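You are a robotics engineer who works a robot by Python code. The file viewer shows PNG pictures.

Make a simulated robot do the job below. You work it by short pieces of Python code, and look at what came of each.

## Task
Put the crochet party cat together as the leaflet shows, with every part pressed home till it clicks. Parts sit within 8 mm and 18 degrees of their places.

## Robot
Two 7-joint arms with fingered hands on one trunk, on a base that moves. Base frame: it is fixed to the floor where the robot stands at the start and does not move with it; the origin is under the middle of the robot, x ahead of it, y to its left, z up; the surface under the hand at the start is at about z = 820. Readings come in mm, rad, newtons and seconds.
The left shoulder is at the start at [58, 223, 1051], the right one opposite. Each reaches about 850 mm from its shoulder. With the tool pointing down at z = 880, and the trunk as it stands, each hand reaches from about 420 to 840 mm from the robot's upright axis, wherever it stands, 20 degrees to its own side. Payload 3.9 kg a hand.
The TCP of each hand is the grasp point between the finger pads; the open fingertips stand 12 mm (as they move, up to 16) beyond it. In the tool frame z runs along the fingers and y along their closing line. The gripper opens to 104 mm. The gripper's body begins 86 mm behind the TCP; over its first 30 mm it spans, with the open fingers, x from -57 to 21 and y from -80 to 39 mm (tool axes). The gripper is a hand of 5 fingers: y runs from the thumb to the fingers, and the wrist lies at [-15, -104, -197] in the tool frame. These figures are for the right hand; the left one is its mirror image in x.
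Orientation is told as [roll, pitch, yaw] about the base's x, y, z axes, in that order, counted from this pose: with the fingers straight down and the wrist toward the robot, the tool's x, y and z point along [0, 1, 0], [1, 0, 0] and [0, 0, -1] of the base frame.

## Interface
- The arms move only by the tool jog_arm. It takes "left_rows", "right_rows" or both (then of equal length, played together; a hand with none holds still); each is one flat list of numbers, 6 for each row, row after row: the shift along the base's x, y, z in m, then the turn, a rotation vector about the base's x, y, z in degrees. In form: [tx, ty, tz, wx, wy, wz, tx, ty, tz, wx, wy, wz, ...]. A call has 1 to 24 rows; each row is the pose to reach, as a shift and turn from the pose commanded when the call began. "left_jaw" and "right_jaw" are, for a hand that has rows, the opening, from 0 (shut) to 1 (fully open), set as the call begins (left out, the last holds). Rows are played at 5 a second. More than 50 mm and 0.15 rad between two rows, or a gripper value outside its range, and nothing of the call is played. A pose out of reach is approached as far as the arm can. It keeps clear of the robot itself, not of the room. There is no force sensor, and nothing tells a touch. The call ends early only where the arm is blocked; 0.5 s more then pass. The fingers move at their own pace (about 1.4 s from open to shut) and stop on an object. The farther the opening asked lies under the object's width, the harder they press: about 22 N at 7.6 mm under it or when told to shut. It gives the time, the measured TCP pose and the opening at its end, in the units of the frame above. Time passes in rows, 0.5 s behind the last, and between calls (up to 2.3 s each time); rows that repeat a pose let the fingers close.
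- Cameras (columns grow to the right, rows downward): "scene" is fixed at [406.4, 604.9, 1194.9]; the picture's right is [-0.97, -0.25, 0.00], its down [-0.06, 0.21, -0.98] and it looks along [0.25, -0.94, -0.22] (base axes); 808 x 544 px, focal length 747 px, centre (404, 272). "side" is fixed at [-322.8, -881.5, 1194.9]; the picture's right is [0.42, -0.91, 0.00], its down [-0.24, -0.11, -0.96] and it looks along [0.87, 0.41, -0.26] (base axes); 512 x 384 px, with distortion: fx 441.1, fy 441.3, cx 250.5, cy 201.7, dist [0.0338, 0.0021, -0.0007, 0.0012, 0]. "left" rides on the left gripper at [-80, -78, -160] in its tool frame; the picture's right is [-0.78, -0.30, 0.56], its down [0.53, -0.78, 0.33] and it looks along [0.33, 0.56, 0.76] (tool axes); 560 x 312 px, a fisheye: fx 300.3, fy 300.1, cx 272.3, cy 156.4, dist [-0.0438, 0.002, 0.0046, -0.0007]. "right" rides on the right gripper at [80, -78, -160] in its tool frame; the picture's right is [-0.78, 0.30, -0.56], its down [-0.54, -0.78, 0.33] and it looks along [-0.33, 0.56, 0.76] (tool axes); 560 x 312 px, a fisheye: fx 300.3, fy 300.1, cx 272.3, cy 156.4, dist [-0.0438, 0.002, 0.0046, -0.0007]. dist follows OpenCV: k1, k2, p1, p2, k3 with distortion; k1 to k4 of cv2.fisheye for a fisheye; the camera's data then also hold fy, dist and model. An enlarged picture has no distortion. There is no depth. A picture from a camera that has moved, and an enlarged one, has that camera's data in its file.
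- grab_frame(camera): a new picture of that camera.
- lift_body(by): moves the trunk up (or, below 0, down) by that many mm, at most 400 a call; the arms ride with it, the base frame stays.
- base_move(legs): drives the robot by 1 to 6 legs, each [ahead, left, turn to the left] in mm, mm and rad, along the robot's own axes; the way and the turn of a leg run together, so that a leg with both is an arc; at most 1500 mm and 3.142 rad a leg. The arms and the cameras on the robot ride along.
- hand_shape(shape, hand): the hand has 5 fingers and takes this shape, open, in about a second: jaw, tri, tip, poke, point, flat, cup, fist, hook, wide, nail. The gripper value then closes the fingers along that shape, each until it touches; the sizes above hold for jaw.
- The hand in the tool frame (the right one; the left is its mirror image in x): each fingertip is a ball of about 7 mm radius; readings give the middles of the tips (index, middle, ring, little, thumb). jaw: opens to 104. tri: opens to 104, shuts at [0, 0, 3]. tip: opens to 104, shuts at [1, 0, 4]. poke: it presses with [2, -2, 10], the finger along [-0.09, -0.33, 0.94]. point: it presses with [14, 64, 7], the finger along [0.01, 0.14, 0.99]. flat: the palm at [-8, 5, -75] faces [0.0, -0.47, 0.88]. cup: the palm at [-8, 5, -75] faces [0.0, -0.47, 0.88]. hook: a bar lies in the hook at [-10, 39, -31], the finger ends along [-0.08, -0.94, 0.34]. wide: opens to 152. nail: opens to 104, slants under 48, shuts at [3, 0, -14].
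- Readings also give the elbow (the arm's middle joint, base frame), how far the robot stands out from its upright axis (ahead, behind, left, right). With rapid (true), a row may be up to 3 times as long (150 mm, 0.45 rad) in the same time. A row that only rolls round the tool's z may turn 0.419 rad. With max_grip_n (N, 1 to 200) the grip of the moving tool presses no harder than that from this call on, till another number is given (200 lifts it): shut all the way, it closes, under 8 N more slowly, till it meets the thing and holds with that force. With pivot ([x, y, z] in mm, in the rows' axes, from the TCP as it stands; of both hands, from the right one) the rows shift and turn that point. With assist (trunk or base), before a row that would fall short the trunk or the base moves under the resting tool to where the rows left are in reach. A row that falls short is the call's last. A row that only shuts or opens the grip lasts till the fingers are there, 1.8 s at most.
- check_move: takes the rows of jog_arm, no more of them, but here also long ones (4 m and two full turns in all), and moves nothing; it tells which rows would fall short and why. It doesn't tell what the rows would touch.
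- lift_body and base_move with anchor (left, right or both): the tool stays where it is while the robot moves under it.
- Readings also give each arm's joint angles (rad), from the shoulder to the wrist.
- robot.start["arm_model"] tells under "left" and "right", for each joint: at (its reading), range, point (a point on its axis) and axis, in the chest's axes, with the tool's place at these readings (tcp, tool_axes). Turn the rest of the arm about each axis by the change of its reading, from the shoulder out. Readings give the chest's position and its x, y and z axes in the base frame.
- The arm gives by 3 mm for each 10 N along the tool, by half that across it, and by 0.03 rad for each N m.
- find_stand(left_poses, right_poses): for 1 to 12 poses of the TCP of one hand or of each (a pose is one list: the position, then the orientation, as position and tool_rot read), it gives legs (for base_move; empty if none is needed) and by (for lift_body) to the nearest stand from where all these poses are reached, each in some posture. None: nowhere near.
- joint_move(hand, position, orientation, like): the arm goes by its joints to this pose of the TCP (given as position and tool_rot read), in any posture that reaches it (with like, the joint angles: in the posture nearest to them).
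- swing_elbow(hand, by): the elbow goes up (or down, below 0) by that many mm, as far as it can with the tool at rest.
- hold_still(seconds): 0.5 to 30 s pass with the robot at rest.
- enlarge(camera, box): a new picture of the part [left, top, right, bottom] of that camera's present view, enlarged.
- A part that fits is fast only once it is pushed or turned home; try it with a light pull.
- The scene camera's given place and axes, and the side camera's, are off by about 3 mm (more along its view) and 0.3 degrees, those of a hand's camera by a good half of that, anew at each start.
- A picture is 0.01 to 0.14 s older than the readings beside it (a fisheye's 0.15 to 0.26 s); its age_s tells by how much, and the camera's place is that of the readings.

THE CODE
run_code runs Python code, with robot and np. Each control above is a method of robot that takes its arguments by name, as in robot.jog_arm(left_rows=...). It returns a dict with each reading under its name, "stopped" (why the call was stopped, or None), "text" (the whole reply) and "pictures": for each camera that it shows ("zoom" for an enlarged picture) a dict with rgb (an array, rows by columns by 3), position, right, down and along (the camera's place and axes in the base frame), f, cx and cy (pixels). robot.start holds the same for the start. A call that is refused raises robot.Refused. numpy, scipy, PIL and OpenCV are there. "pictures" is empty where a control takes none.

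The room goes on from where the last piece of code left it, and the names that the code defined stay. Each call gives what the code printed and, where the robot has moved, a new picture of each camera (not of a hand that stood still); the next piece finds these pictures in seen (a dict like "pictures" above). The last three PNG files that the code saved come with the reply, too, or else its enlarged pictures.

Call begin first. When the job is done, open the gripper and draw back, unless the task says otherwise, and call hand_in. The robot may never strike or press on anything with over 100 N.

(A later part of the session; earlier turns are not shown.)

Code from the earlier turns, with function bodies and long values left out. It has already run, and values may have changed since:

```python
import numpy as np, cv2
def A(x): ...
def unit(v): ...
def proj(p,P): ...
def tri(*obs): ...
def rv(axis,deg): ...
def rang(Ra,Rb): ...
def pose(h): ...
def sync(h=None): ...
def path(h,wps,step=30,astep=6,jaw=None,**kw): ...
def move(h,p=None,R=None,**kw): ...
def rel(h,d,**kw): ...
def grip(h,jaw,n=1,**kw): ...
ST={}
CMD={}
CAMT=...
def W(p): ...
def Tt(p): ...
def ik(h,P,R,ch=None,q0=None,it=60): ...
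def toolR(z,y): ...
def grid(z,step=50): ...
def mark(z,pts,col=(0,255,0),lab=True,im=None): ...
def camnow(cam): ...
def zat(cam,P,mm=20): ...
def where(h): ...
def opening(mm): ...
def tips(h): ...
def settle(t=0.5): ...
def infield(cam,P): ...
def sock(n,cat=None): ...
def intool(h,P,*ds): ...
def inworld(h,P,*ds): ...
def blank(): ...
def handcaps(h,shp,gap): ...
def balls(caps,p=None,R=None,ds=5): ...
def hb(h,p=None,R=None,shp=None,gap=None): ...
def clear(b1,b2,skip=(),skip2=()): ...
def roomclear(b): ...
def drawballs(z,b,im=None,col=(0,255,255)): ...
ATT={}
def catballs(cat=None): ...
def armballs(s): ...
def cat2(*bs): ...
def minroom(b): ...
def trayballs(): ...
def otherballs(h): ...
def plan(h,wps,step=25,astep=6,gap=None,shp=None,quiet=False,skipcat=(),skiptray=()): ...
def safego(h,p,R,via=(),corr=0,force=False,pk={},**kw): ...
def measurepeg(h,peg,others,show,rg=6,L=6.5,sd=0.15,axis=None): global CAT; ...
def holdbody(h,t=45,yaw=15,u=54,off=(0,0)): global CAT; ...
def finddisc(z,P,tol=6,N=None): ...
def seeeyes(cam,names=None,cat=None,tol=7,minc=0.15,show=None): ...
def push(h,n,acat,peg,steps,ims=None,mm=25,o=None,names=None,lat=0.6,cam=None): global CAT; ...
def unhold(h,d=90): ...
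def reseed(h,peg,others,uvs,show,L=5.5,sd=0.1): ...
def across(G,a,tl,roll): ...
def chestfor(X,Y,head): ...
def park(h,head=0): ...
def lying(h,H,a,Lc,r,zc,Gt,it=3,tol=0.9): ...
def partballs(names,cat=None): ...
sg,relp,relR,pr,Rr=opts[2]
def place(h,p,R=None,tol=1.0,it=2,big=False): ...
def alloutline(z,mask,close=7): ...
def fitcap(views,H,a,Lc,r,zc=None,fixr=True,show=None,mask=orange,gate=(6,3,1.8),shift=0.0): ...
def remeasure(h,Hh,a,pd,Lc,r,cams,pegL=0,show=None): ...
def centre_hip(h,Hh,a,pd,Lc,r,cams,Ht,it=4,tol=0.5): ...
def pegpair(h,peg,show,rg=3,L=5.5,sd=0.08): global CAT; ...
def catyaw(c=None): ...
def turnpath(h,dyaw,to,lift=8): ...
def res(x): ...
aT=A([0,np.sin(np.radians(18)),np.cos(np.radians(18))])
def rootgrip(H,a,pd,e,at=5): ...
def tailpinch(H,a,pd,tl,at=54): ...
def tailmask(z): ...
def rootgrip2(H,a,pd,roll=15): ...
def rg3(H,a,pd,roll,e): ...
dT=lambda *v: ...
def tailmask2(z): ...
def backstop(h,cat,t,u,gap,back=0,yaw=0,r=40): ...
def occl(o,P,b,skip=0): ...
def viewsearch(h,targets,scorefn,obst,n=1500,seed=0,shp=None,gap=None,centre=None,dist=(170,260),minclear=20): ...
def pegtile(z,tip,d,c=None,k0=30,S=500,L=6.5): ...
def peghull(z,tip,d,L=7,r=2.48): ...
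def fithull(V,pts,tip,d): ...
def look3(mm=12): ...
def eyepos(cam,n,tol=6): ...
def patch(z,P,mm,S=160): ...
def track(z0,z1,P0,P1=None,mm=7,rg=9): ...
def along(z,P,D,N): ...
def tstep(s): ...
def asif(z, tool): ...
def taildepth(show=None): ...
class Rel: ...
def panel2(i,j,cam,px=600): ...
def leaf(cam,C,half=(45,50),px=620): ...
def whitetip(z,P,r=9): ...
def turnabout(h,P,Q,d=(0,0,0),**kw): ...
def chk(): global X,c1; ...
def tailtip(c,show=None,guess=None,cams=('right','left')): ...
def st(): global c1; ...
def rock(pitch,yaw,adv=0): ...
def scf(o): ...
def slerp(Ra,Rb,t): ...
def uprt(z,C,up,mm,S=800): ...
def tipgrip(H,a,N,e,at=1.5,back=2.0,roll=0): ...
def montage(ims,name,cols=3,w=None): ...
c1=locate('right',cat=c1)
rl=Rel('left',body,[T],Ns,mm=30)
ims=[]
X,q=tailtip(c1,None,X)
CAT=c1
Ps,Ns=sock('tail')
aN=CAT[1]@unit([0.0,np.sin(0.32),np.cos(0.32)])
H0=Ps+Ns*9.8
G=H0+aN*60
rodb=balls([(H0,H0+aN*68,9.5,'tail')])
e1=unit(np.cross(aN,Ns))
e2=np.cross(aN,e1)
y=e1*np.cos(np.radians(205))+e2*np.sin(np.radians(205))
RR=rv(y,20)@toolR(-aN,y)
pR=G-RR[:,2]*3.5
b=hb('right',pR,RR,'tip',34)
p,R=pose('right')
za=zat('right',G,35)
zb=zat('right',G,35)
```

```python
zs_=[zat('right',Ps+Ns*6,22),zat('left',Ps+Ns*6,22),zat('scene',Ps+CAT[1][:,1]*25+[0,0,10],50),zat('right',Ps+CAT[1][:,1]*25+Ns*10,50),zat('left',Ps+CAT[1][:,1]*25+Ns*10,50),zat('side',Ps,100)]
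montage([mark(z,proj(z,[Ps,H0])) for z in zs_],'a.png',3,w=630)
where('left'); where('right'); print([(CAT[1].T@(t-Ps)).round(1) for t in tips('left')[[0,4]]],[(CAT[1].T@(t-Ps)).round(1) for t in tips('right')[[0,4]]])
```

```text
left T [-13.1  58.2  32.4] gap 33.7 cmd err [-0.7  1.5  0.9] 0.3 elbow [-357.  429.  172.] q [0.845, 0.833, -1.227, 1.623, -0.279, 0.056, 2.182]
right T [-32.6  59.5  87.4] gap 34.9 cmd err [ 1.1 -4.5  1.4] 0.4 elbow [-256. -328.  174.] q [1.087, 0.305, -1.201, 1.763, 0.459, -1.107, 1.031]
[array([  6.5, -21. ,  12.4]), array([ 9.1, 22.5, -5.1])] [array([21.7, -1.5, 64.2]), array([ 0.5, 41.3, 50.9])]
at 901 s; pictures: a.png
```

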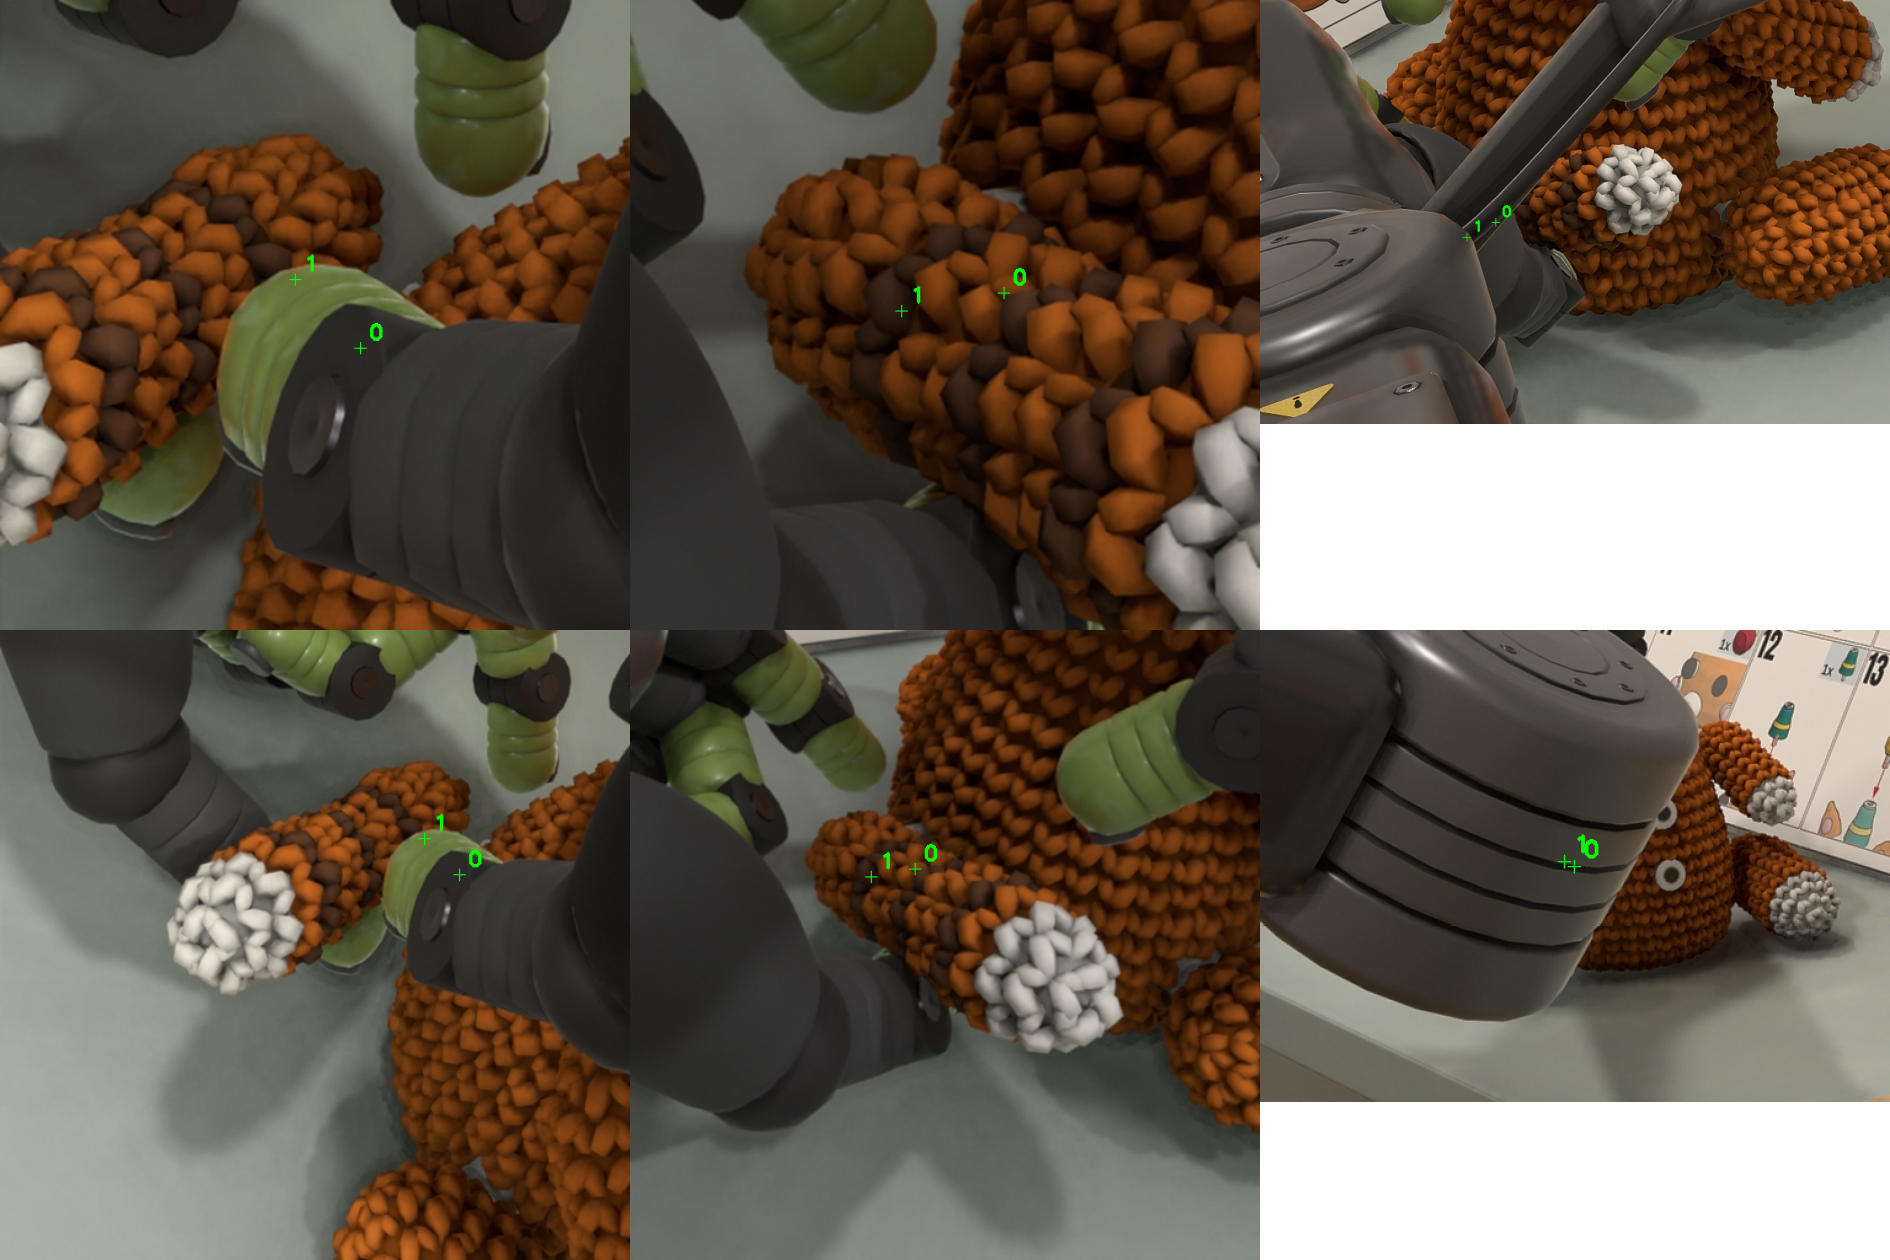

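```python
k=560/630
zr_,zl_,zc_=zs_[3],zs_[4],zs_[2]
Xt,e=tri((zr_,236*k,(920-630)*k),(zl_,(1048-630)*k,(977-630)*k),(zc_,(1640-1260)*808/630,190*808/630)); print('tip',(CAT[1].T@(Xt-Ps)).round(1),e)
Xr,e=tri((zs_[0],292*k,215*k),(zs_[1],(850-630)*k,255*k)); print('root',(CAT[1].T@(Xr-Ps)).round(1),e, np.linalg.norm(Xt-Xr))
# where do the left and right cameras put the cat?
for cam in ('left','right','scene','side'): print(cam,[ (n,(CAT[1].T@(eyepos(cam,n)-sock(n)[0])).round(1)) for n in ('neck','b1','b2') if infield(cam,sock(n)[0]) and sock(n)[1]@unit(camnow(cam)['position']-sock(n)[0])>0.15 and eyepos(cam,n) is not None])
blank()
```

```text
tip [17.3 58.7 32.3] [0.58 0.47 0.96]
root [14.5 -1.6  5.3] [0.19 0.19] 66.15528743783803
left []
right []
scene []
side [('neck', array([16.6, -2.9, -0. ])), ('b1', array([ 0.1, -1.2,  0.5])), ('b2', array([ 0.1, -1.3,  0.6]))]
at 901 s; pictures: z.png
```

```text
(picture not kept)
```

```python
aC=unit(Xt-Xr); Gc=Xt-aC*11; rodc=balls([(Xr,Xt,9.8,'tail')])
Ge=Ps+Ns*12+aN*57; rode=balls([(Ps+Ns*12,Ps+Ns*12+aN*68,9.8,'tail')])
ATTt=ATT.pop('tail'); cb=catballs(); lb=otherballs('right'); best=[]
e1=unit(Ns-aC*(Ns@aC)); e2=np.cross(aC,e1)
for th in range(0,360,15):
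    y=e1*np.cos(np.radians(th))+e2*np.sin(np.radians(th))
    for tl_ in range(-90,91,15):
        R=rv(y,tl_)@toolR(-aC,y); p=Gc-R[:,2]*3.5; b=hb('right',p,R,'tip',34)
        c=min(clear(b,cb)[0],clear(b,lb)[0],minroom(b))
        if c<7 or clear(b,rodc)[0]<4: continue
        s=ik('right',p,R,None,ST['right_joint angles'],it=30)
        if s['err']>1 or s['marg']<0.2: continue
        ab=armballs(s); c=min(c,clear(ab,lb)[0],minroom(ab),clear(ab,cb)[0]); ce=[]
        for fr in (0.4,1.0):
            R2=rv(Ns,43*fr)@R; p2=Ge-R2[:,2]*3.5; b2=hb('right',p2,R2,'tip',26); s2=ik('right',p2,R2,None,s['q'],it=30)
            ce.append((min(clear(b2,cb)[0],minroom(b2)),round(s2['marg']-s2['err'],2)))
        best.append((c,th,tl_,s['marg'],p,R,s,ce))
best.sort(key=lambda x:-(min(x[0],15)+x[3]*10+min(10,max(x[7][0][0],x[7][1][0]))))
for b in best[:12]: print(b[:3],round(b[3],2),'z',(CAT[1].T@b[5][:,2]).round(2),'y',(CAT[1].T@b[5][:,1]).round(2),b[7],'rot %.0f'%rang(b[5],pose('right')[1]))
print((CAT[1].T@rv(Ns,43)@aC).round(2))
```

```text
(13.6, 300, 15) 0.59 z [ 0.18 -0.84 -0.52] y [ 0.5  -0.37  0.78] [(10.9, np.float64(0.58)), (14.5, np.float64(0.63))] rot 51
(13.6, 300, 0) 0.47 z [-0.04 -0.91 -0.41] y [ 0.5  -0.37  0.78] [(11.0, np.float64(0.43)), (15.2, np.float64(0.48))] rot 60
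(11.9, 285, 15) 0.53 z [ 0.21 -0.86 -0.46] y [ 0.26 -0.4   0.88] [(15.4, np.float64(0.5)), (11.8, np.float64(0.53))] rot 51
(13.6, 300, -15) 0.34 z [-0.26 -0.93 -0.27] y [ 0.5  -0.37  0.78] [(11.1, np.float64(0.31)), (15.3, np.float64(0.3))] rot 72
(12.2, 285, 0) 0.4 z [-0.04 -0.91 -0.41] y [ 0.26 -0.4   0.88] [(15.5, np.float64(0.35)), (19.6, np.float64(0.36))] rot 59
(9.5, 90, -30) 0.64 z [ 0.46 -0.81 -0.36] y [ 0.    0.41 -0.91] [(15.8, np.float64(0.62)), (18.2, np.float64(0.46))] rot 178
(12.2, 285, -15) 0.25 z [-0.29 -0.9  -0.33] y [ 0.26 -0.4   0.88] [(15.6, np.float64(0.22)), (19.7, np.float64(0.19))] rot 70
(9.5, 90, -15) 0.48 z [ 0.22 -0.89 -0.4 ] y [ 0.    0.41 -0.91] [(19.7, np.float64(0.48)), (18.3, np.float64(0.33))] rot 171
(7.5, 315, 15) 0.65 z [ 0.14 -0.81 -0.56] y [ 0.71 -0.32  0.63] [(7.3, np.float64(0.64)), (10.5, np.float64(0.68))] rot 54
(9.0, 270, 15) 0.46 z [ 0.22 -0.89 -0.4 ] y [-0.   -0.41  0.91] [(9.8, np.float64(0.41)), (10.7, np.float64(0.4))] rot 55
(7.5, 315, 30) 0.62 z [ 0.32 -0.66 -0.68] y [ 0.71 -0.32  0.63] [(5.7, np.float64(0.7)), (9.8, np.float64(0.74))] rot 46
(9.9, 270, 0) 0.31 z [-0.04 -0.91 -0.41] y [-0.   -0.41  0.91] [(20.0, np.float64(0.27)), (18.2, np.float64(0.24))] rot 61
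[0.04 0.39 0.92]
at 901 s; pictures: none, as the robot has not moved
```

```python
for key in ((300,15),(315,15),(315,30),(300,30)):
    bb=[x for x in best if x[1:3]==key]
    if not bb: continue
    b=bb[0]; h_=hb('right',b[4],b[5],'tip',34); print(key,roomclear(h_)['table'],roomclear(armballs(b[6]))['table'],clear(h_,cb),clear(h_,lb),clear(armballs(b[6]),lb),'cam',Tt(b[4]+b[5]@CAMT['right'][0]).round(),'elbow',Tt(b[6]['elbow']).round())
b=[x for x in best if x[1:3]==(300,15)][0]; pC,RC=b[4],b[5]
p,R=pose('right'); sync('right'); ATT['tail']=[(CAT[1].T@(Xr-CAT[0]),CAT[1].T@(Xt-CAT[0]),9.8,'tail')]
viaC=[(p+[0,0,35],R),(pC-RC[:,2]*45+[0,0,55],slerp(R,RC,0.7)),(pC-RC[:,2]*45,RC)]
plan('right',viaC+[(pC,RC)])
```

```text
(300, 15) (29.2, 'tht') (84.3, 'fore') (14.9, 'f3', 'armP') (13.6, 'f0t', 'th') (158.9, 'fore', 'cam') cam [-258.   82.   53.] elbow [-394. -289.   34.]
(315, 15) (32.8, 'tht') (96.2, 'fore') (18.1, 'th', 'legP') (7.5, 'f0t', 'th') (155.5, 'fore', 'cam') cam [-259.   61.   58.] elbow [-364. -307.   53.]
(315, 30) (32.8, 'tht') (97.6, 'fore') (12.7, 'f3', 'armP') (7.5, 'f0t', 'th') (171.4, 'fore', 'cam') cam [-251.   26.   90.] elbow [-339. -343.   81.]
right plan: err 0.0 margin 0.38 q6 -0.74 {'table': (28.8, 'tht'), 'cat': (6.4, 'f1', 'tail'), 'hand': (13.7, 'f0t', 'th')} elbow [-409. -280.   27.]
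at 901 s; pictures: none, as the robot has not moved
```

```python
safego('right',*viaC[-1],via=viaC[:-1],step=20)
z=zat('right',(Xr+Xt)/2,50); z2=zat('right',Ps+Ns*5,18); z3=zat('left',(Xr+Xt)/2,50)
montage([drawballs(z,rodc),mark(z2,proj(z2,[Ps,Xr])),drawballs(z3,rodc)],'a.png',3,w=630)
```

```text
right plan: err 0.0 margin 0.38 q6 -0.84 {'cat': (25.2, 'f0t', 'tail'), 'hand': (26.3, 'f0t', 'f0')} elbow [-420. -291.   24.]
at 904 s; pictures: scene, right, side, a.png
```

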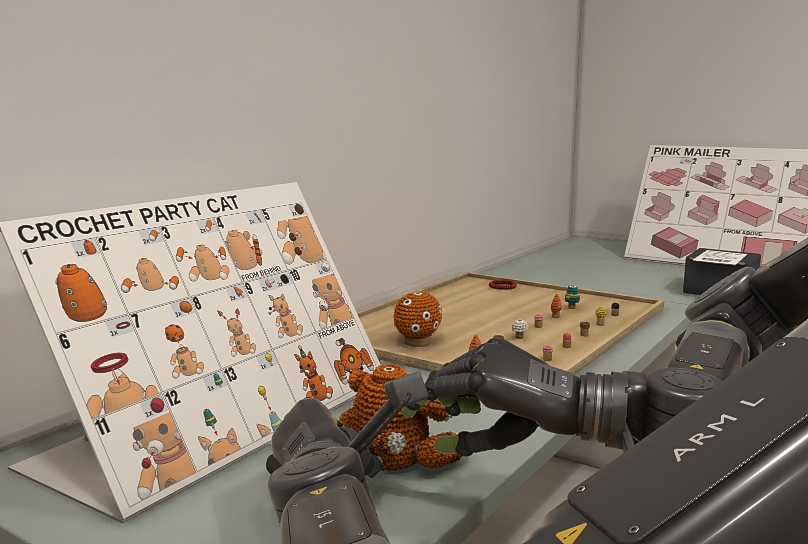

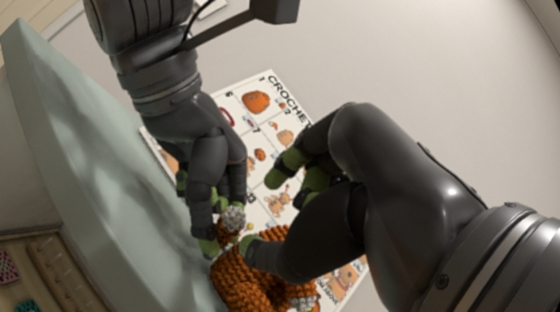

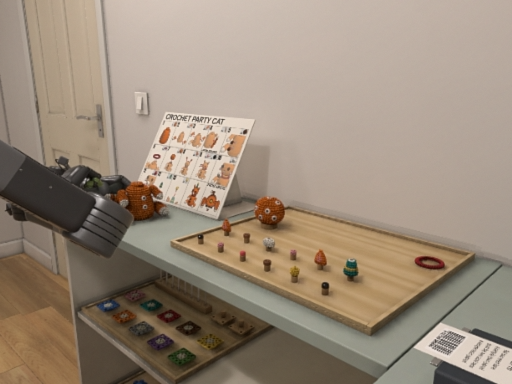

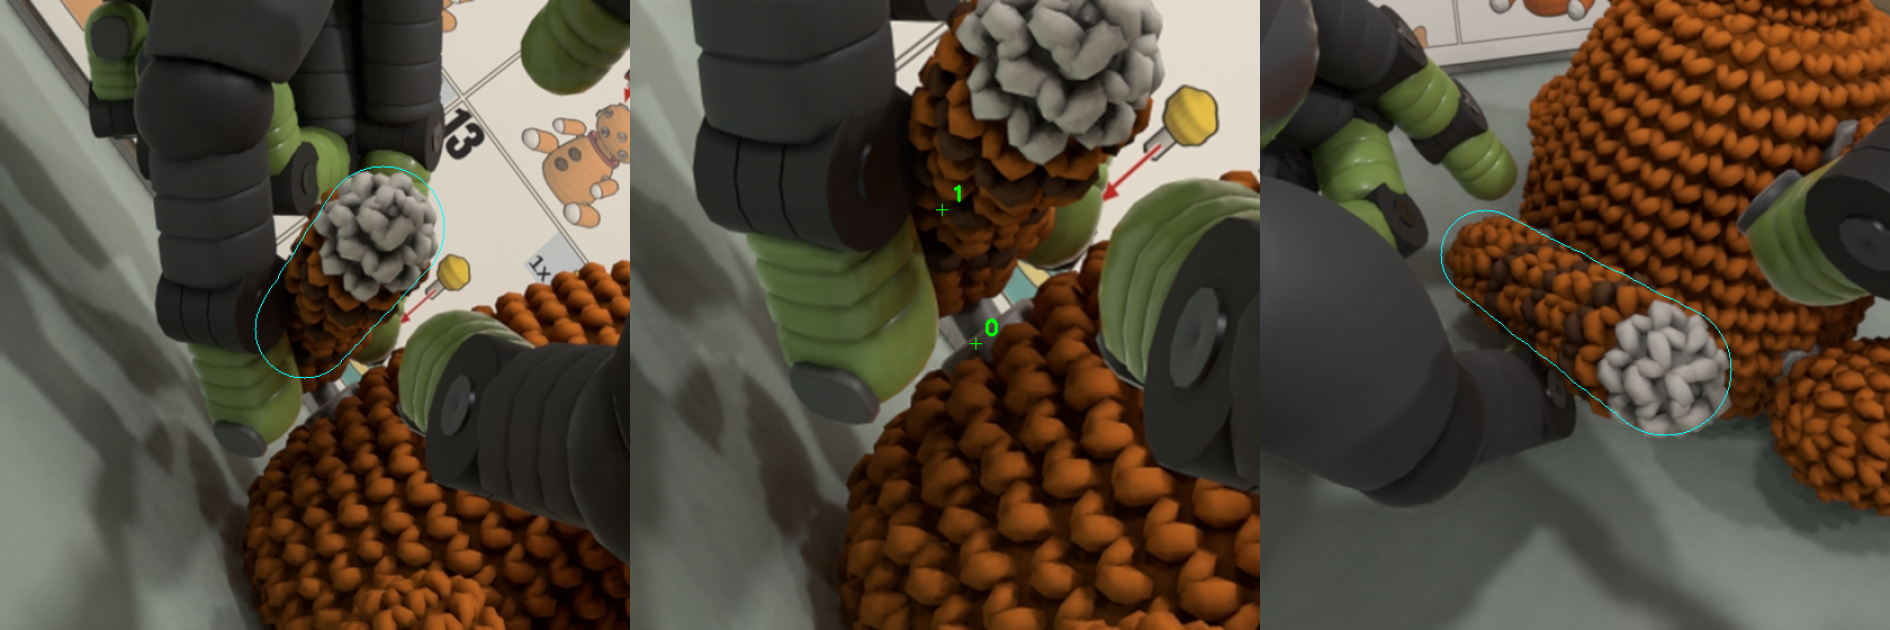

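```python
place('right',pC-RC[:,2]*14,RC); place('right',pC,RC)
z=zat('right',Gc,30); z3=zat('left',Gc,35)
c,=intool('right',Gc); print(c)
montage([drawballs(z,rodc),drawballs(z3,cat2(rodc,hb('right')))],'a.png',2)
```

```text
[0.76 0.35 3.66]
at 911 s; pictures: scene, right, side, a.png
```

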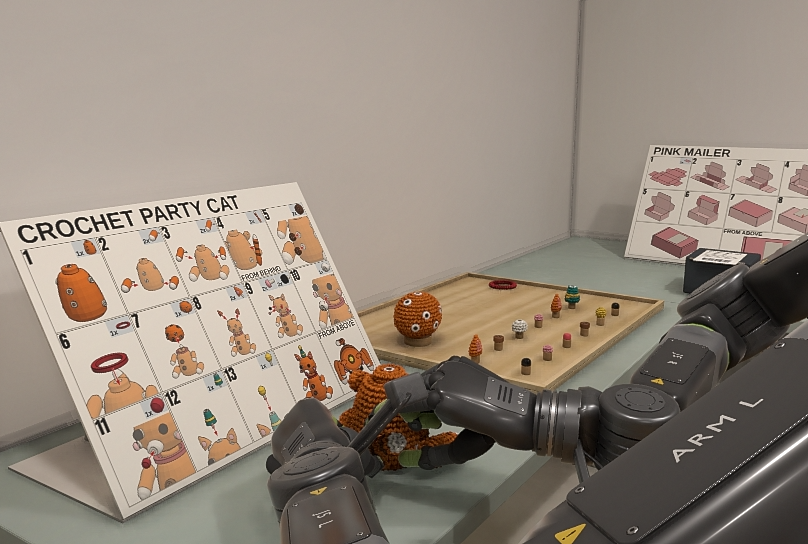

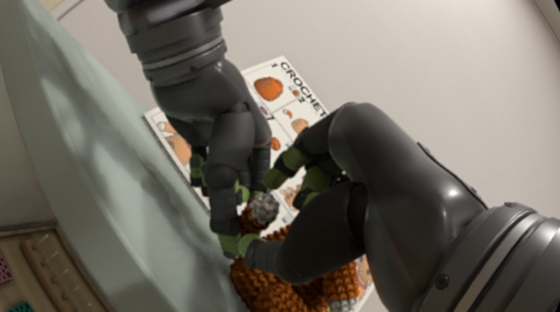

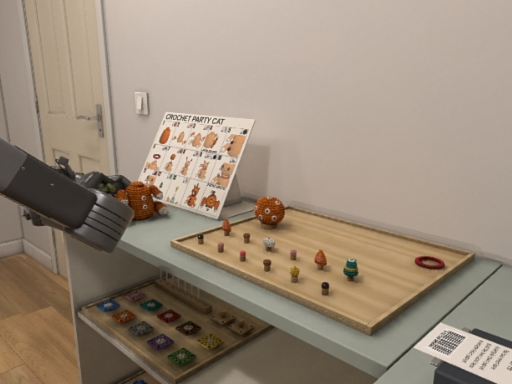

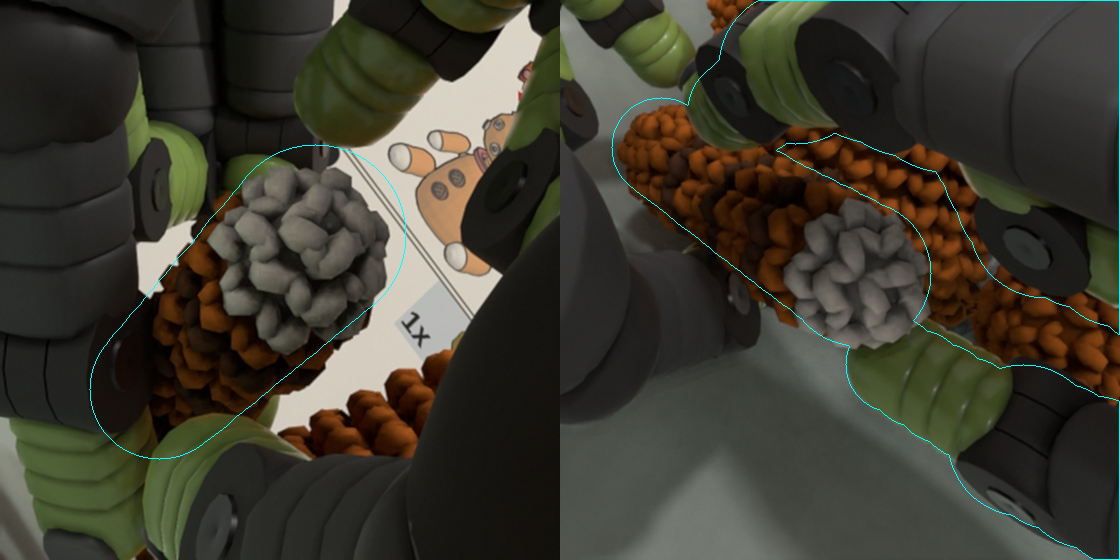

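```python
rel('right',z['right']*0.8+z['down']*1.4); settle()
grip('right',0.0,n=4,max_grip_n=3); grip('right',0.0,n=1,max_grip_n=7); settle(); ft=ST['right_fingertips']; print(ft[0],ft[4]); assert 24<ft[0][1]-ft[4][1]<36
ATT.pop('tail',None); sync('right'); p,R=CMD['right']
g0=CAT[1].T@(inworld('right',A([0,(ft[0][1]+ft[4][1])/2,3.5]))[0]-Ps); lean0=np.degrees(np.arctan2(g0[1],g0[2])); print(g0,lean0)
arc=[(Ps+rv(Ns,a_)@(p-Ps)-Ns*2.0*a_/43,rv(Ns,a_)@R) for a_ in np.linspace(0,lean0-18.5,9)[1:]]
ok=plan('right',arc); i1=zat('left',Ps+[0,0,20],45)['rgb']
if ok:
    path('right',arc[:4],step=4,astep=4); settle(); i2=zat('left',Ps+[0,0,20],45)['rgb']; j2=zat('right',Ps+Ns*5,22)['rgb']
    montage([i1,i2,j2],'a.png',3)
```

```text
[0.6, 11.0, 4.7] [0.1, -15.8, 2.9]
[13.84 49.76 27.12] 61.40652303392906
right plan: err 0.0 margin 0.57 q6 -0.99 {'cat': (14.4, 'f3', 'armP'), 'hand': (15.9, 'tht', 'th')} elbow [-267. -294.  139.]
at 918 s; pictures: scene, right, side, a.png
```

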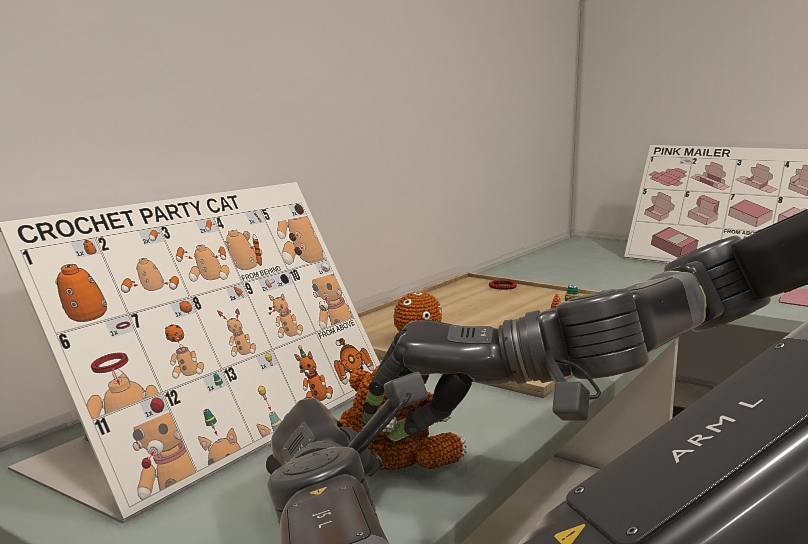

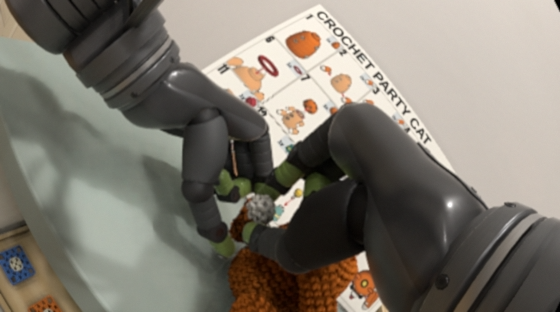

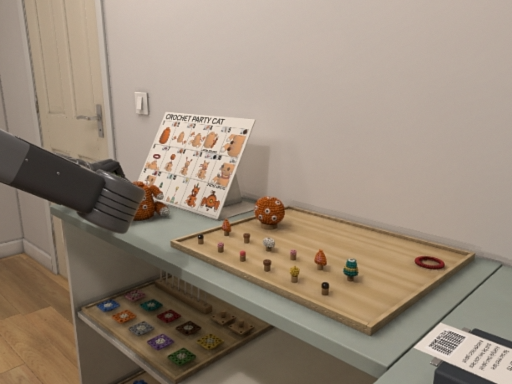

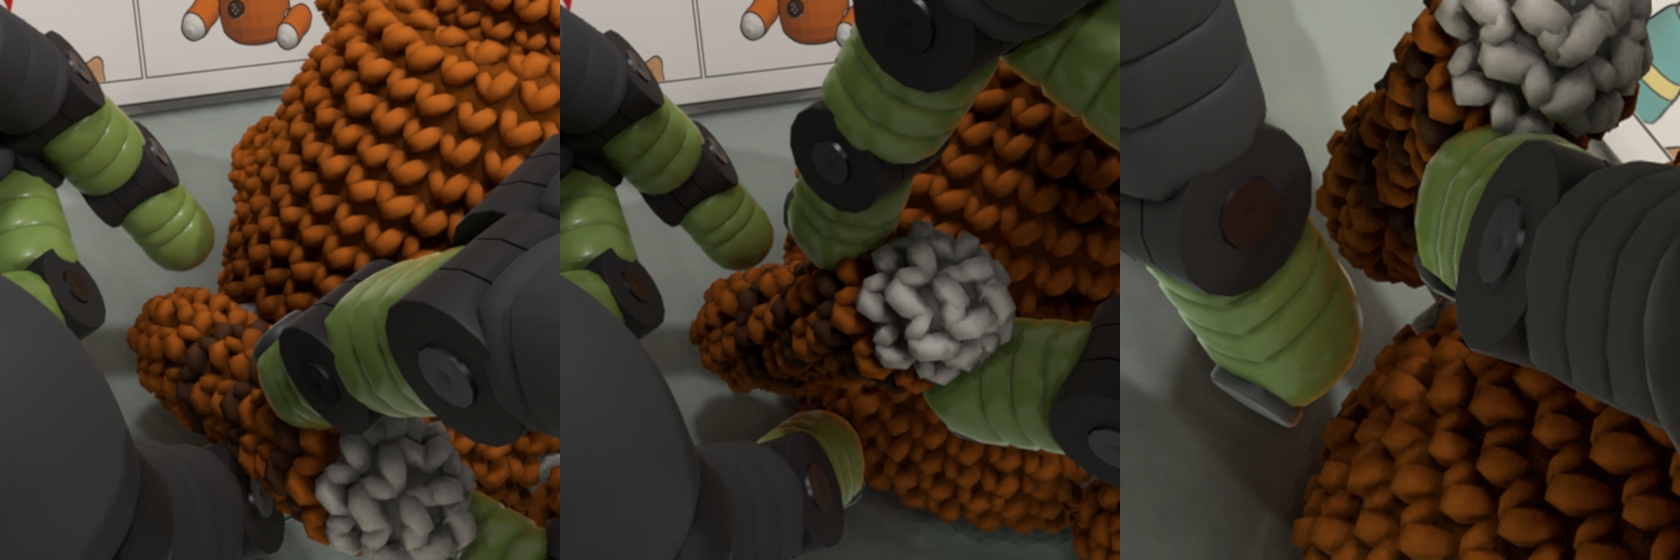

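```python
path('right',arc[4:],step=4,astep=4); settle()
aN=CAT[1]@A([0,0.317,0.948]); H0=Ps+Ns*12.3; rodb=balls([(H0,H0+aN*68,9.0,'tail')]); cb=catballs(); ob=otherballs('left'); best=[]
side=np.cross(aN,Ns); side*=np.sign(side@CAT[1][:,1])
for d in (20,26,32):
    Tt_=H0+aN*d+side*16+Ns*2; It=H0+Ns*15+aN*1.0; y=unit(It-Tt_); gap=np.linalg.norm(It-Tt_)-14
    for a_ in range(-20,70,10):
        R=rv(y,a_)@toolR(-Ns,y)
        if a_==10: sg=1 if R[2,2]<toolR(-Ns,y)[2,2] else -1
    for a_ in range(0,70,10):
        R=rv(y,sg*a_)@toolR(-Ns,y); p=(It+Tt_)/2-R[:,2]*3.5; b=hb('left',p-Ns*4,R,'tip',gap); s=ik('left',p,R); ab=armballs(s)
        print(d,a_,'gap %.0f'%gap,roomclear(b)['table'],roomclear(ab)['table'][0],clear(b,cb),clear(hb('left',p,R,'tip',gap),rodb,('f0t','tht')),clear(b,ob),clear(ab,ob)[0],'m %.2f'%(s['marg']-s['err']),(CAT[1].T@R[:,2]).round(2),Tt(s['elbow']).round())
        best.append((d,a_,p,R,gap))
z=zat('left',H0+aN*25,45); z2=zat('right',H0+aN*25,45); z3=zat('scene',H0+aN*25,45)
montage([drawballs(k,rodb) for k in (z,z2,z3)],'a.png',3)
```

```text
20 0 gap 14 (-30.6, 'palm') 28.7 (11.3, 'f0t', 'body') (7.8, 'f0', 'tail') (22.3, 'tht', 'tht') 169.2 m 0.37 [-1. -0.  0.] [-287.  421.  270.]
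20 10 gap 14 (-24.3, 'f3') 61.9 (11.4, 'f0t', 'body') (7.7, 'f0', 'tail') (21.0, 'tht', 'tht') 154.8 m 0.18 [-0.99  0.09 -0.13] [-263.  399.  320.]
20 20 gap 14 (-17.6, 'f3') 95.7 (11.8, 'f0t', 'body') (7.7, 'f0', 'tail') (18.0, 'th', 'tht') 134.4 m -13.39 [-0.95  0.18 -0.25] [-243.  365.  361.]
20 30 gap 14 (-10.2, 'f3') 156.4 (12.2, 'f0t', 'body') (7.5, 'f0', 'tail') (14.9, 'th', 'tht') 84.0 m -167.60 [-0.89  0.28 -0.35] [-231.  326.  400.]
20 40 gap 14 (-2.5, 'f3') 204.0 (12.8, 'f0t', 'body') (3.9, 'th', 'tail') (9.8, 'th', 'f0t') 64.5 m -288.27 [-0.82  0.38 -0.44] [-227.  291.  431.]
20 50 gap 14 (5.3, 'f3') 237.2 (13.5, 'f0t', 'body') (-0.0, 'th', 'tail') (3.6, 'th', 'f0t') 67.2 m -379.65 [-0.72  0.48 -0.5 ] [-227.  255.  452.]
20 60 gap 14 (12.9, 'f3') 255.5 (13.4, 'tht', 'body') (-3.9, 'th', 'tail') (-2.1, 'th', 'f0t') 73.0 m -439.83 [-0.61  0.58 -0.55] [-226.  222.  458.]
26 0 gap 18 (-27.6, 'f3') 43.7 (11.3, 'f0t', 'body') (7.6, 'f0', 'tail') (16.7, 'tht', 'tht') 164.1 m 0.21 [-1. -0.  0.] [-275.  412.  297.]
26 10 gap 18 (-21.5, 'f3') 73.9 (11.4, 'f0t', 'body') (7.6, 'f0', 'tail') (15.8, 'tht', 'tht') 150.7 m 0.01 [-0.99  0.1  -0.12] [-252.  383.  341.]
26 20 gap 18 (-14.7, 'f3') 126.1 (11.8, 'f0t', 'body') (7.5, 'f0', 'tail') (14.5, 'tht', 'tht') 105.6 m -118.60 [-0.95  0.21 -0.23] [-235.  344.  380.]
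26 30 gap 18 (-7.5, 'f3') 174.6 (12.3, 'f0t', 'body') (6.7, 'th', 'tail') (11.0, 'th', 'f0t') 75.2 m -237.18 [-0.89  0.33 -0.33] [-227.  311.  409.]
26 40 gap 18 (-0.1, 'f3') 210.4 (12.9, 'f0t', 'body') (3.1, 'th', 'tail') (6.2, 'th', 'f0t') 65.6 m -325.80 [-0.8   0.44 -0.4 ] [-224.  279.  429.]
26 50 gap 18 (7.3, 'f3') 232.2 (13.7, 'f0t', 'body') (-0.5, 'th', 'tail') (0.5, 'th', 'f0t') 67.9 m -382.86 [-0.7   0.54 -0.46] [-220.  248.  436.]
26 60 gap 18 (14.2, 'f0') 226.3 (14.2, 'tht', 'body') (-4.1, 'th', 'tail') (-4.5, 'th', 'f0t') 70.3 m -368.27 [-0.58  0.64 -0.5 ] [-210.  223.  409.]
32 0 gap 23 (-24.3, 'f3') 54.7 (11.3, 'f0t', 'body') (7.5, 'f0', 'tail') (11.3, 'tht', 'tht') 160.7 m 0.09 [-1. -0.  0.] [-267.  404.  316.]
32 10 gap 23 (-18.2, 'f3') 92.3 (11.4, 'f0t', 'body') (7.4, 'f0', 'tail') (10.6, 'tht', 'tht') 134.3 m -50.36 [-0.99  0.12 -0.11] [-243.  365.  360.]
32 20 gap 23 (-11.7, 'f3') 143.8 (11.8, 'f0t', 'body') (7.3, 'f0', 'tail') (9.6, 'tht', 'tht') 93.1 m -179.73 [-0.95  0.24 -0.22] [-232.  333.  390.]
32 30 gap 23 (-4.7, 'f3') 183.8 (12.3, 'f0t', 'body') (6.2, 'th', 'tail') (7.5, 'th', 'f0t') 73.1 m -275.40 [-0.88  0.36 -0.31] [-226.  303.  413.]
32 40 gap 23 (2.3, 'f3') 211.5 (13.0, 'f0t', 'body') (2.8, 'th', 'tail') (2.9, 'th', 'f0t') 67.8 m -341.02 [-0.79  0.47 -0.38] [-221.  273.  424.]
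32 50 gap 23 (9.2, 'f3') 222.4 (13.8, 'f0t', 'body') (-0.7, 'th', 'tail') (-2.2, 'th', 'f0t') 69.8 m -365.28 [-0.69  0.58 -0.43] [-214.  245.  418.]
32 60 gap 23 (13.9, 'f0') 197.0 (14.7, 'f0t', 'body') (-4.1, 'th', 'tail') (-7.2, 'th', 'f0t') 74.9 m -288.95 [-0.56  0.68 -0.47] [-201.  223.  366.]
at 920 s; pictures: scene, right, side, a.png
```

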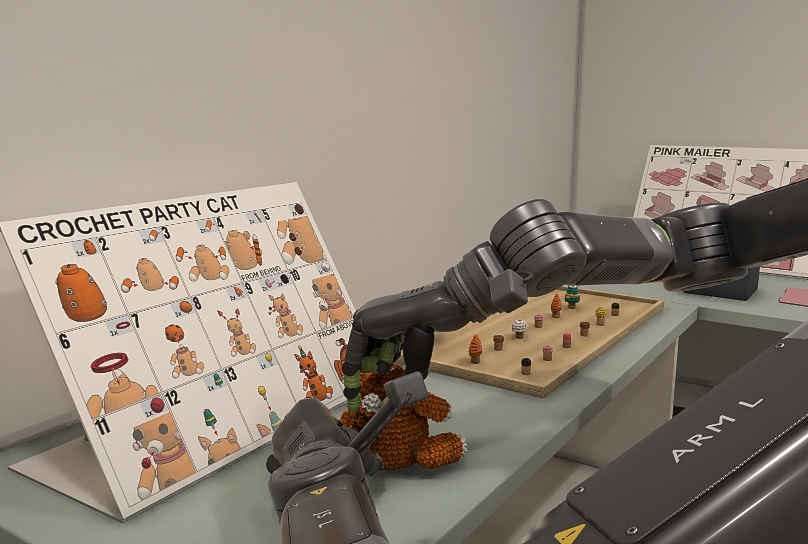

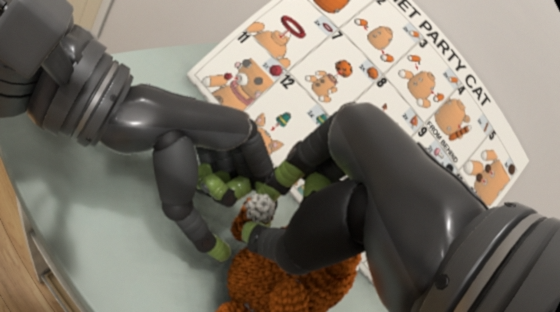

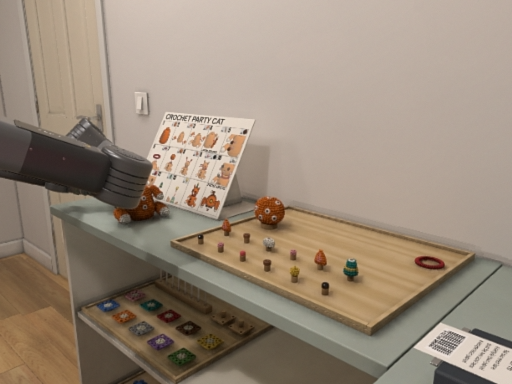

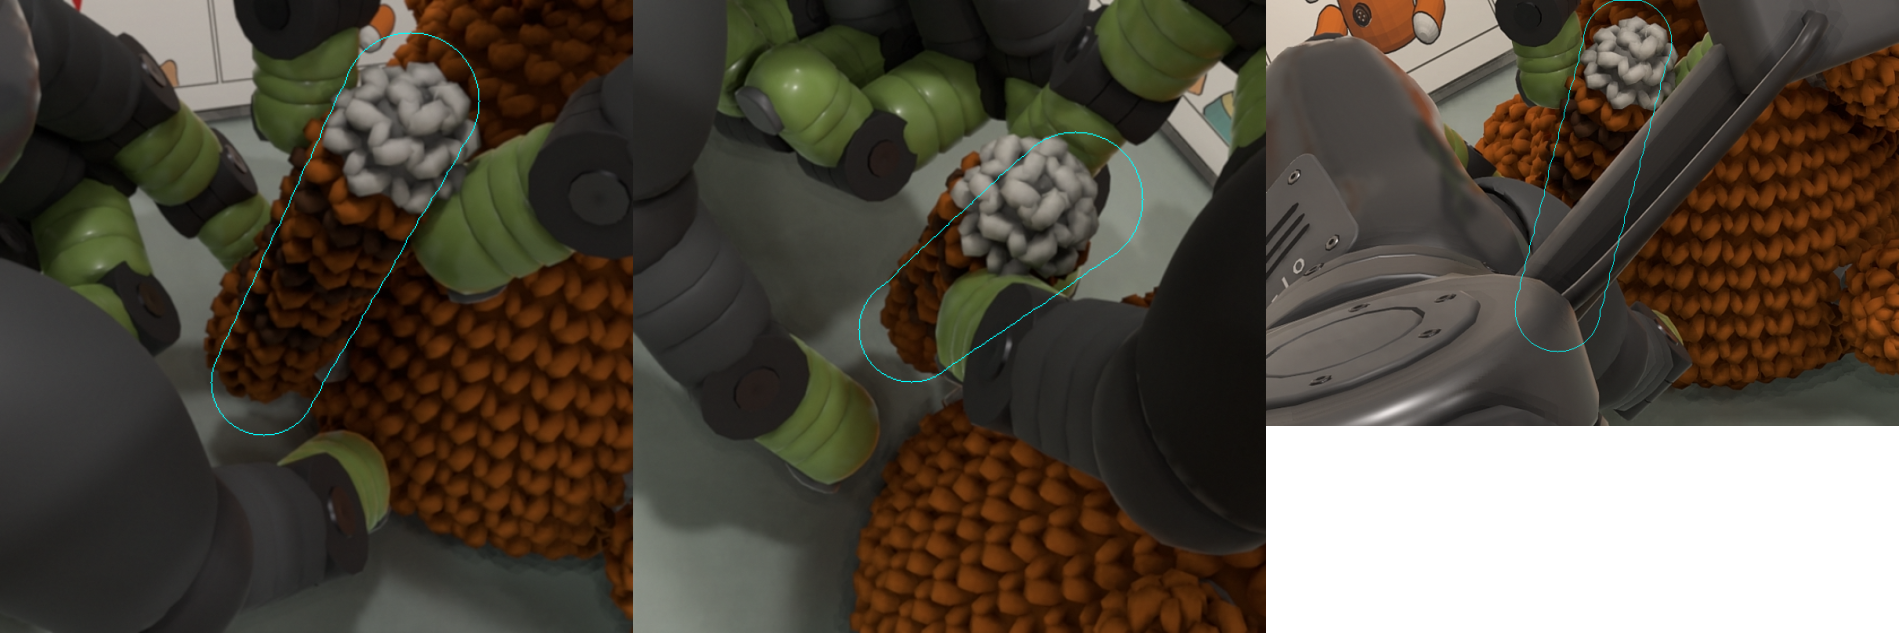

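```python
sync('left'); rel('left',Ns*11); settle()
tl_=tips('left')[[0,4]]
zl_=zat('left',H0,28); zr_=zat('right',H0,32)
def circ(z,P,r,im,col):
    u=proj(z,P); cv2.circle(im,(int(u[0]),int(u[1])),int(r*z['f']/np.linalg.norm(P-z['position'])),col,1); return im
ims=[]
for z in (zl_,zr_):
    im=grid(z)
    for t in tl_: circ(z,t,7.2,im,(0,255,255))
    circ(z,H0,8.5,im,(255,255,0)); ims.append(mark(z,proj(z,[Ps]),im=im))
montage(ims,'a.png',2,w=840)
```

```text
at 921 s; pictures: scene, left, side, a.png
```

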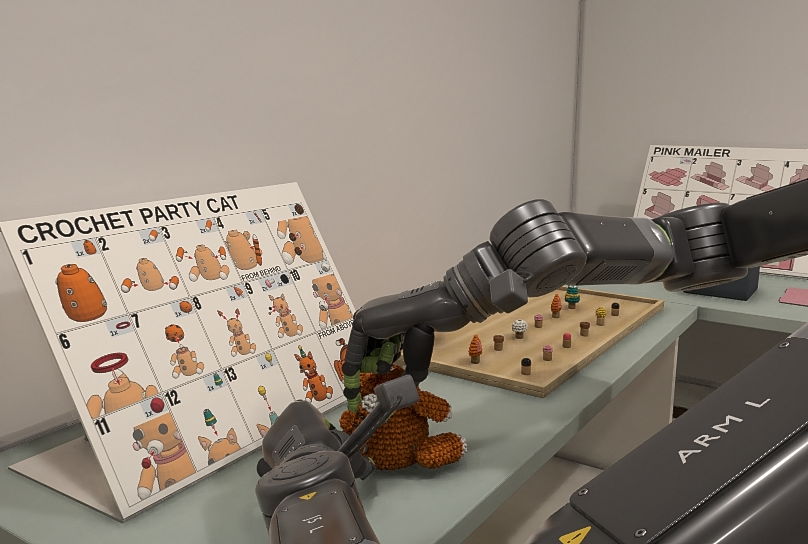

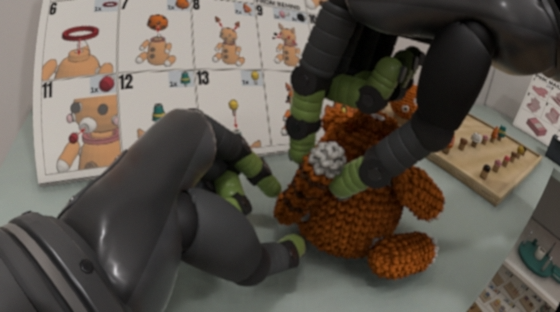

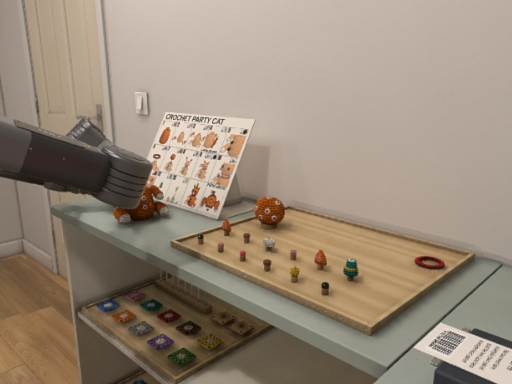

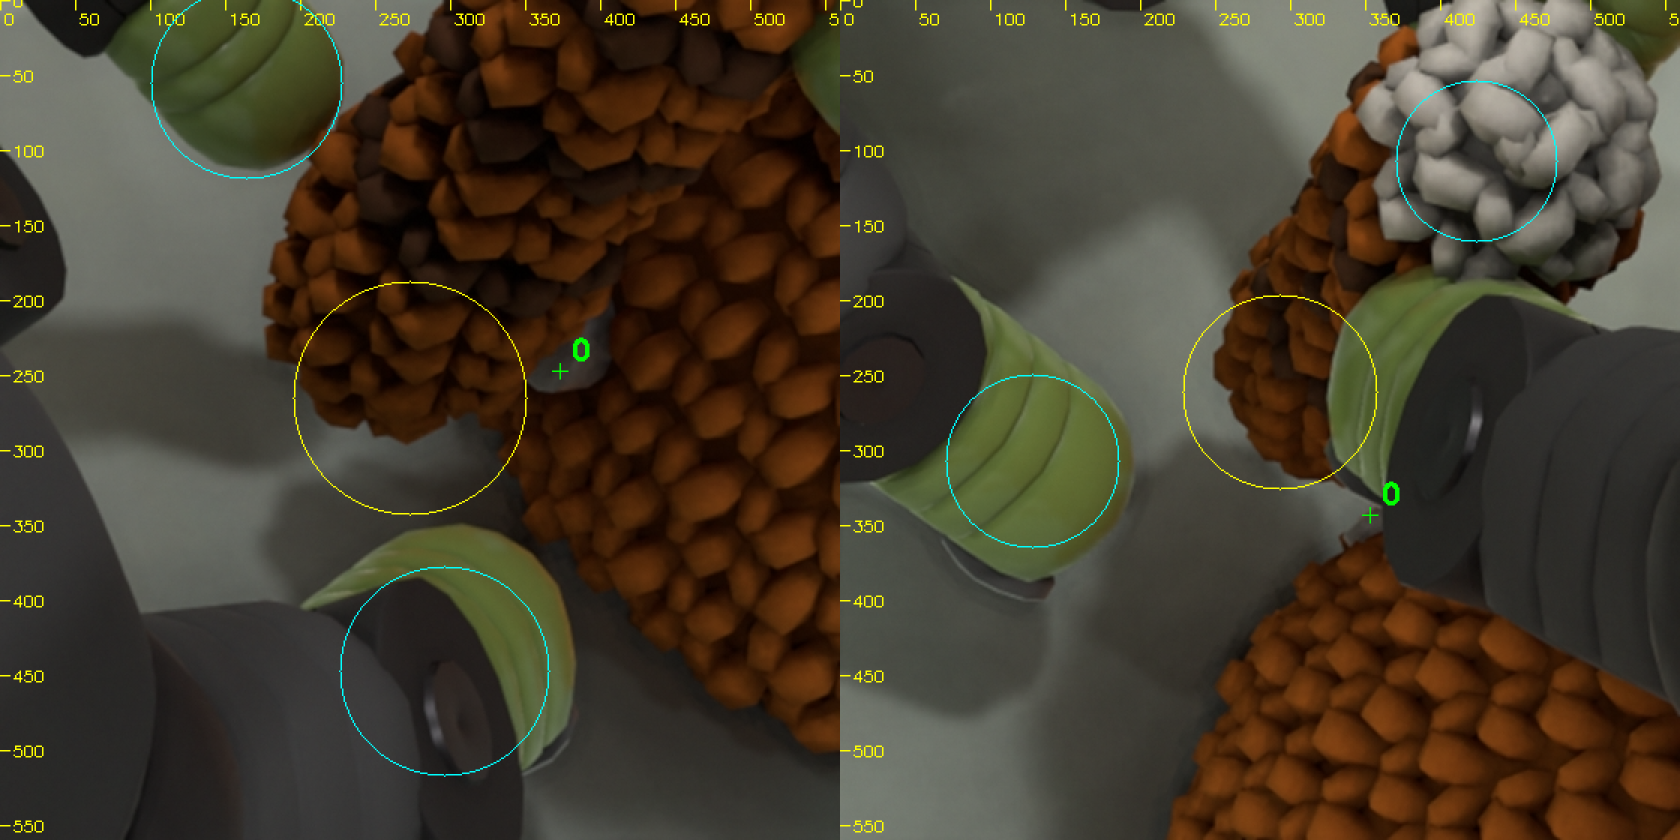

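```python
Hr,e=tri((zl_,262,205),(zr_,322,248)); print((CAT[1].T@(Hr-Ps)).round(1),e)
ft=ST['right_fingertips']; gR=inworld('right',A([0,(ft[0][1]+ft[4][1])/2,3.5]))[0]; aR=unit(gR-Hr); print((CAT[1].T@aR).round(2))
pL,RL=tipgrip(Hr,aR,Ns,33,at=1.0,back=4.2)
plan('left',[(pL,RL)])
place('left',pL,RL,tol=0.8)
def two(P,mm=30):
    ims=[]
    for c in ('left','right'):
        z=zat(c,P,mm); im=grid(z)
        for t in tips('left')[[0,4]]: circ(z,t,7.2,im,(0,255,255))
        circ(z,P,8.5,im,(255,255,0)); ims.append(im)
    return ims
ims=two(Hr); print(intool('left',Hr))
montage(ims,'a.png',2,w=840)
```

```text
[11.7 -4.1  3.1] [1.35 1.35]
[0.01 0.43 0.9 ]
left plan: err 0.0 margin 0.94 q6 0.14 {'table': (13.9, 'tht'), 'cat': (13.4, 'tht', 'body'), 'hand': (28.2, 'f0', 'f0t')} elbow [-363.  427.  152.]
(array([-2.57, -0.71,  8.14]),)
at 925 s; pictures: scene, left, side, a.png
```

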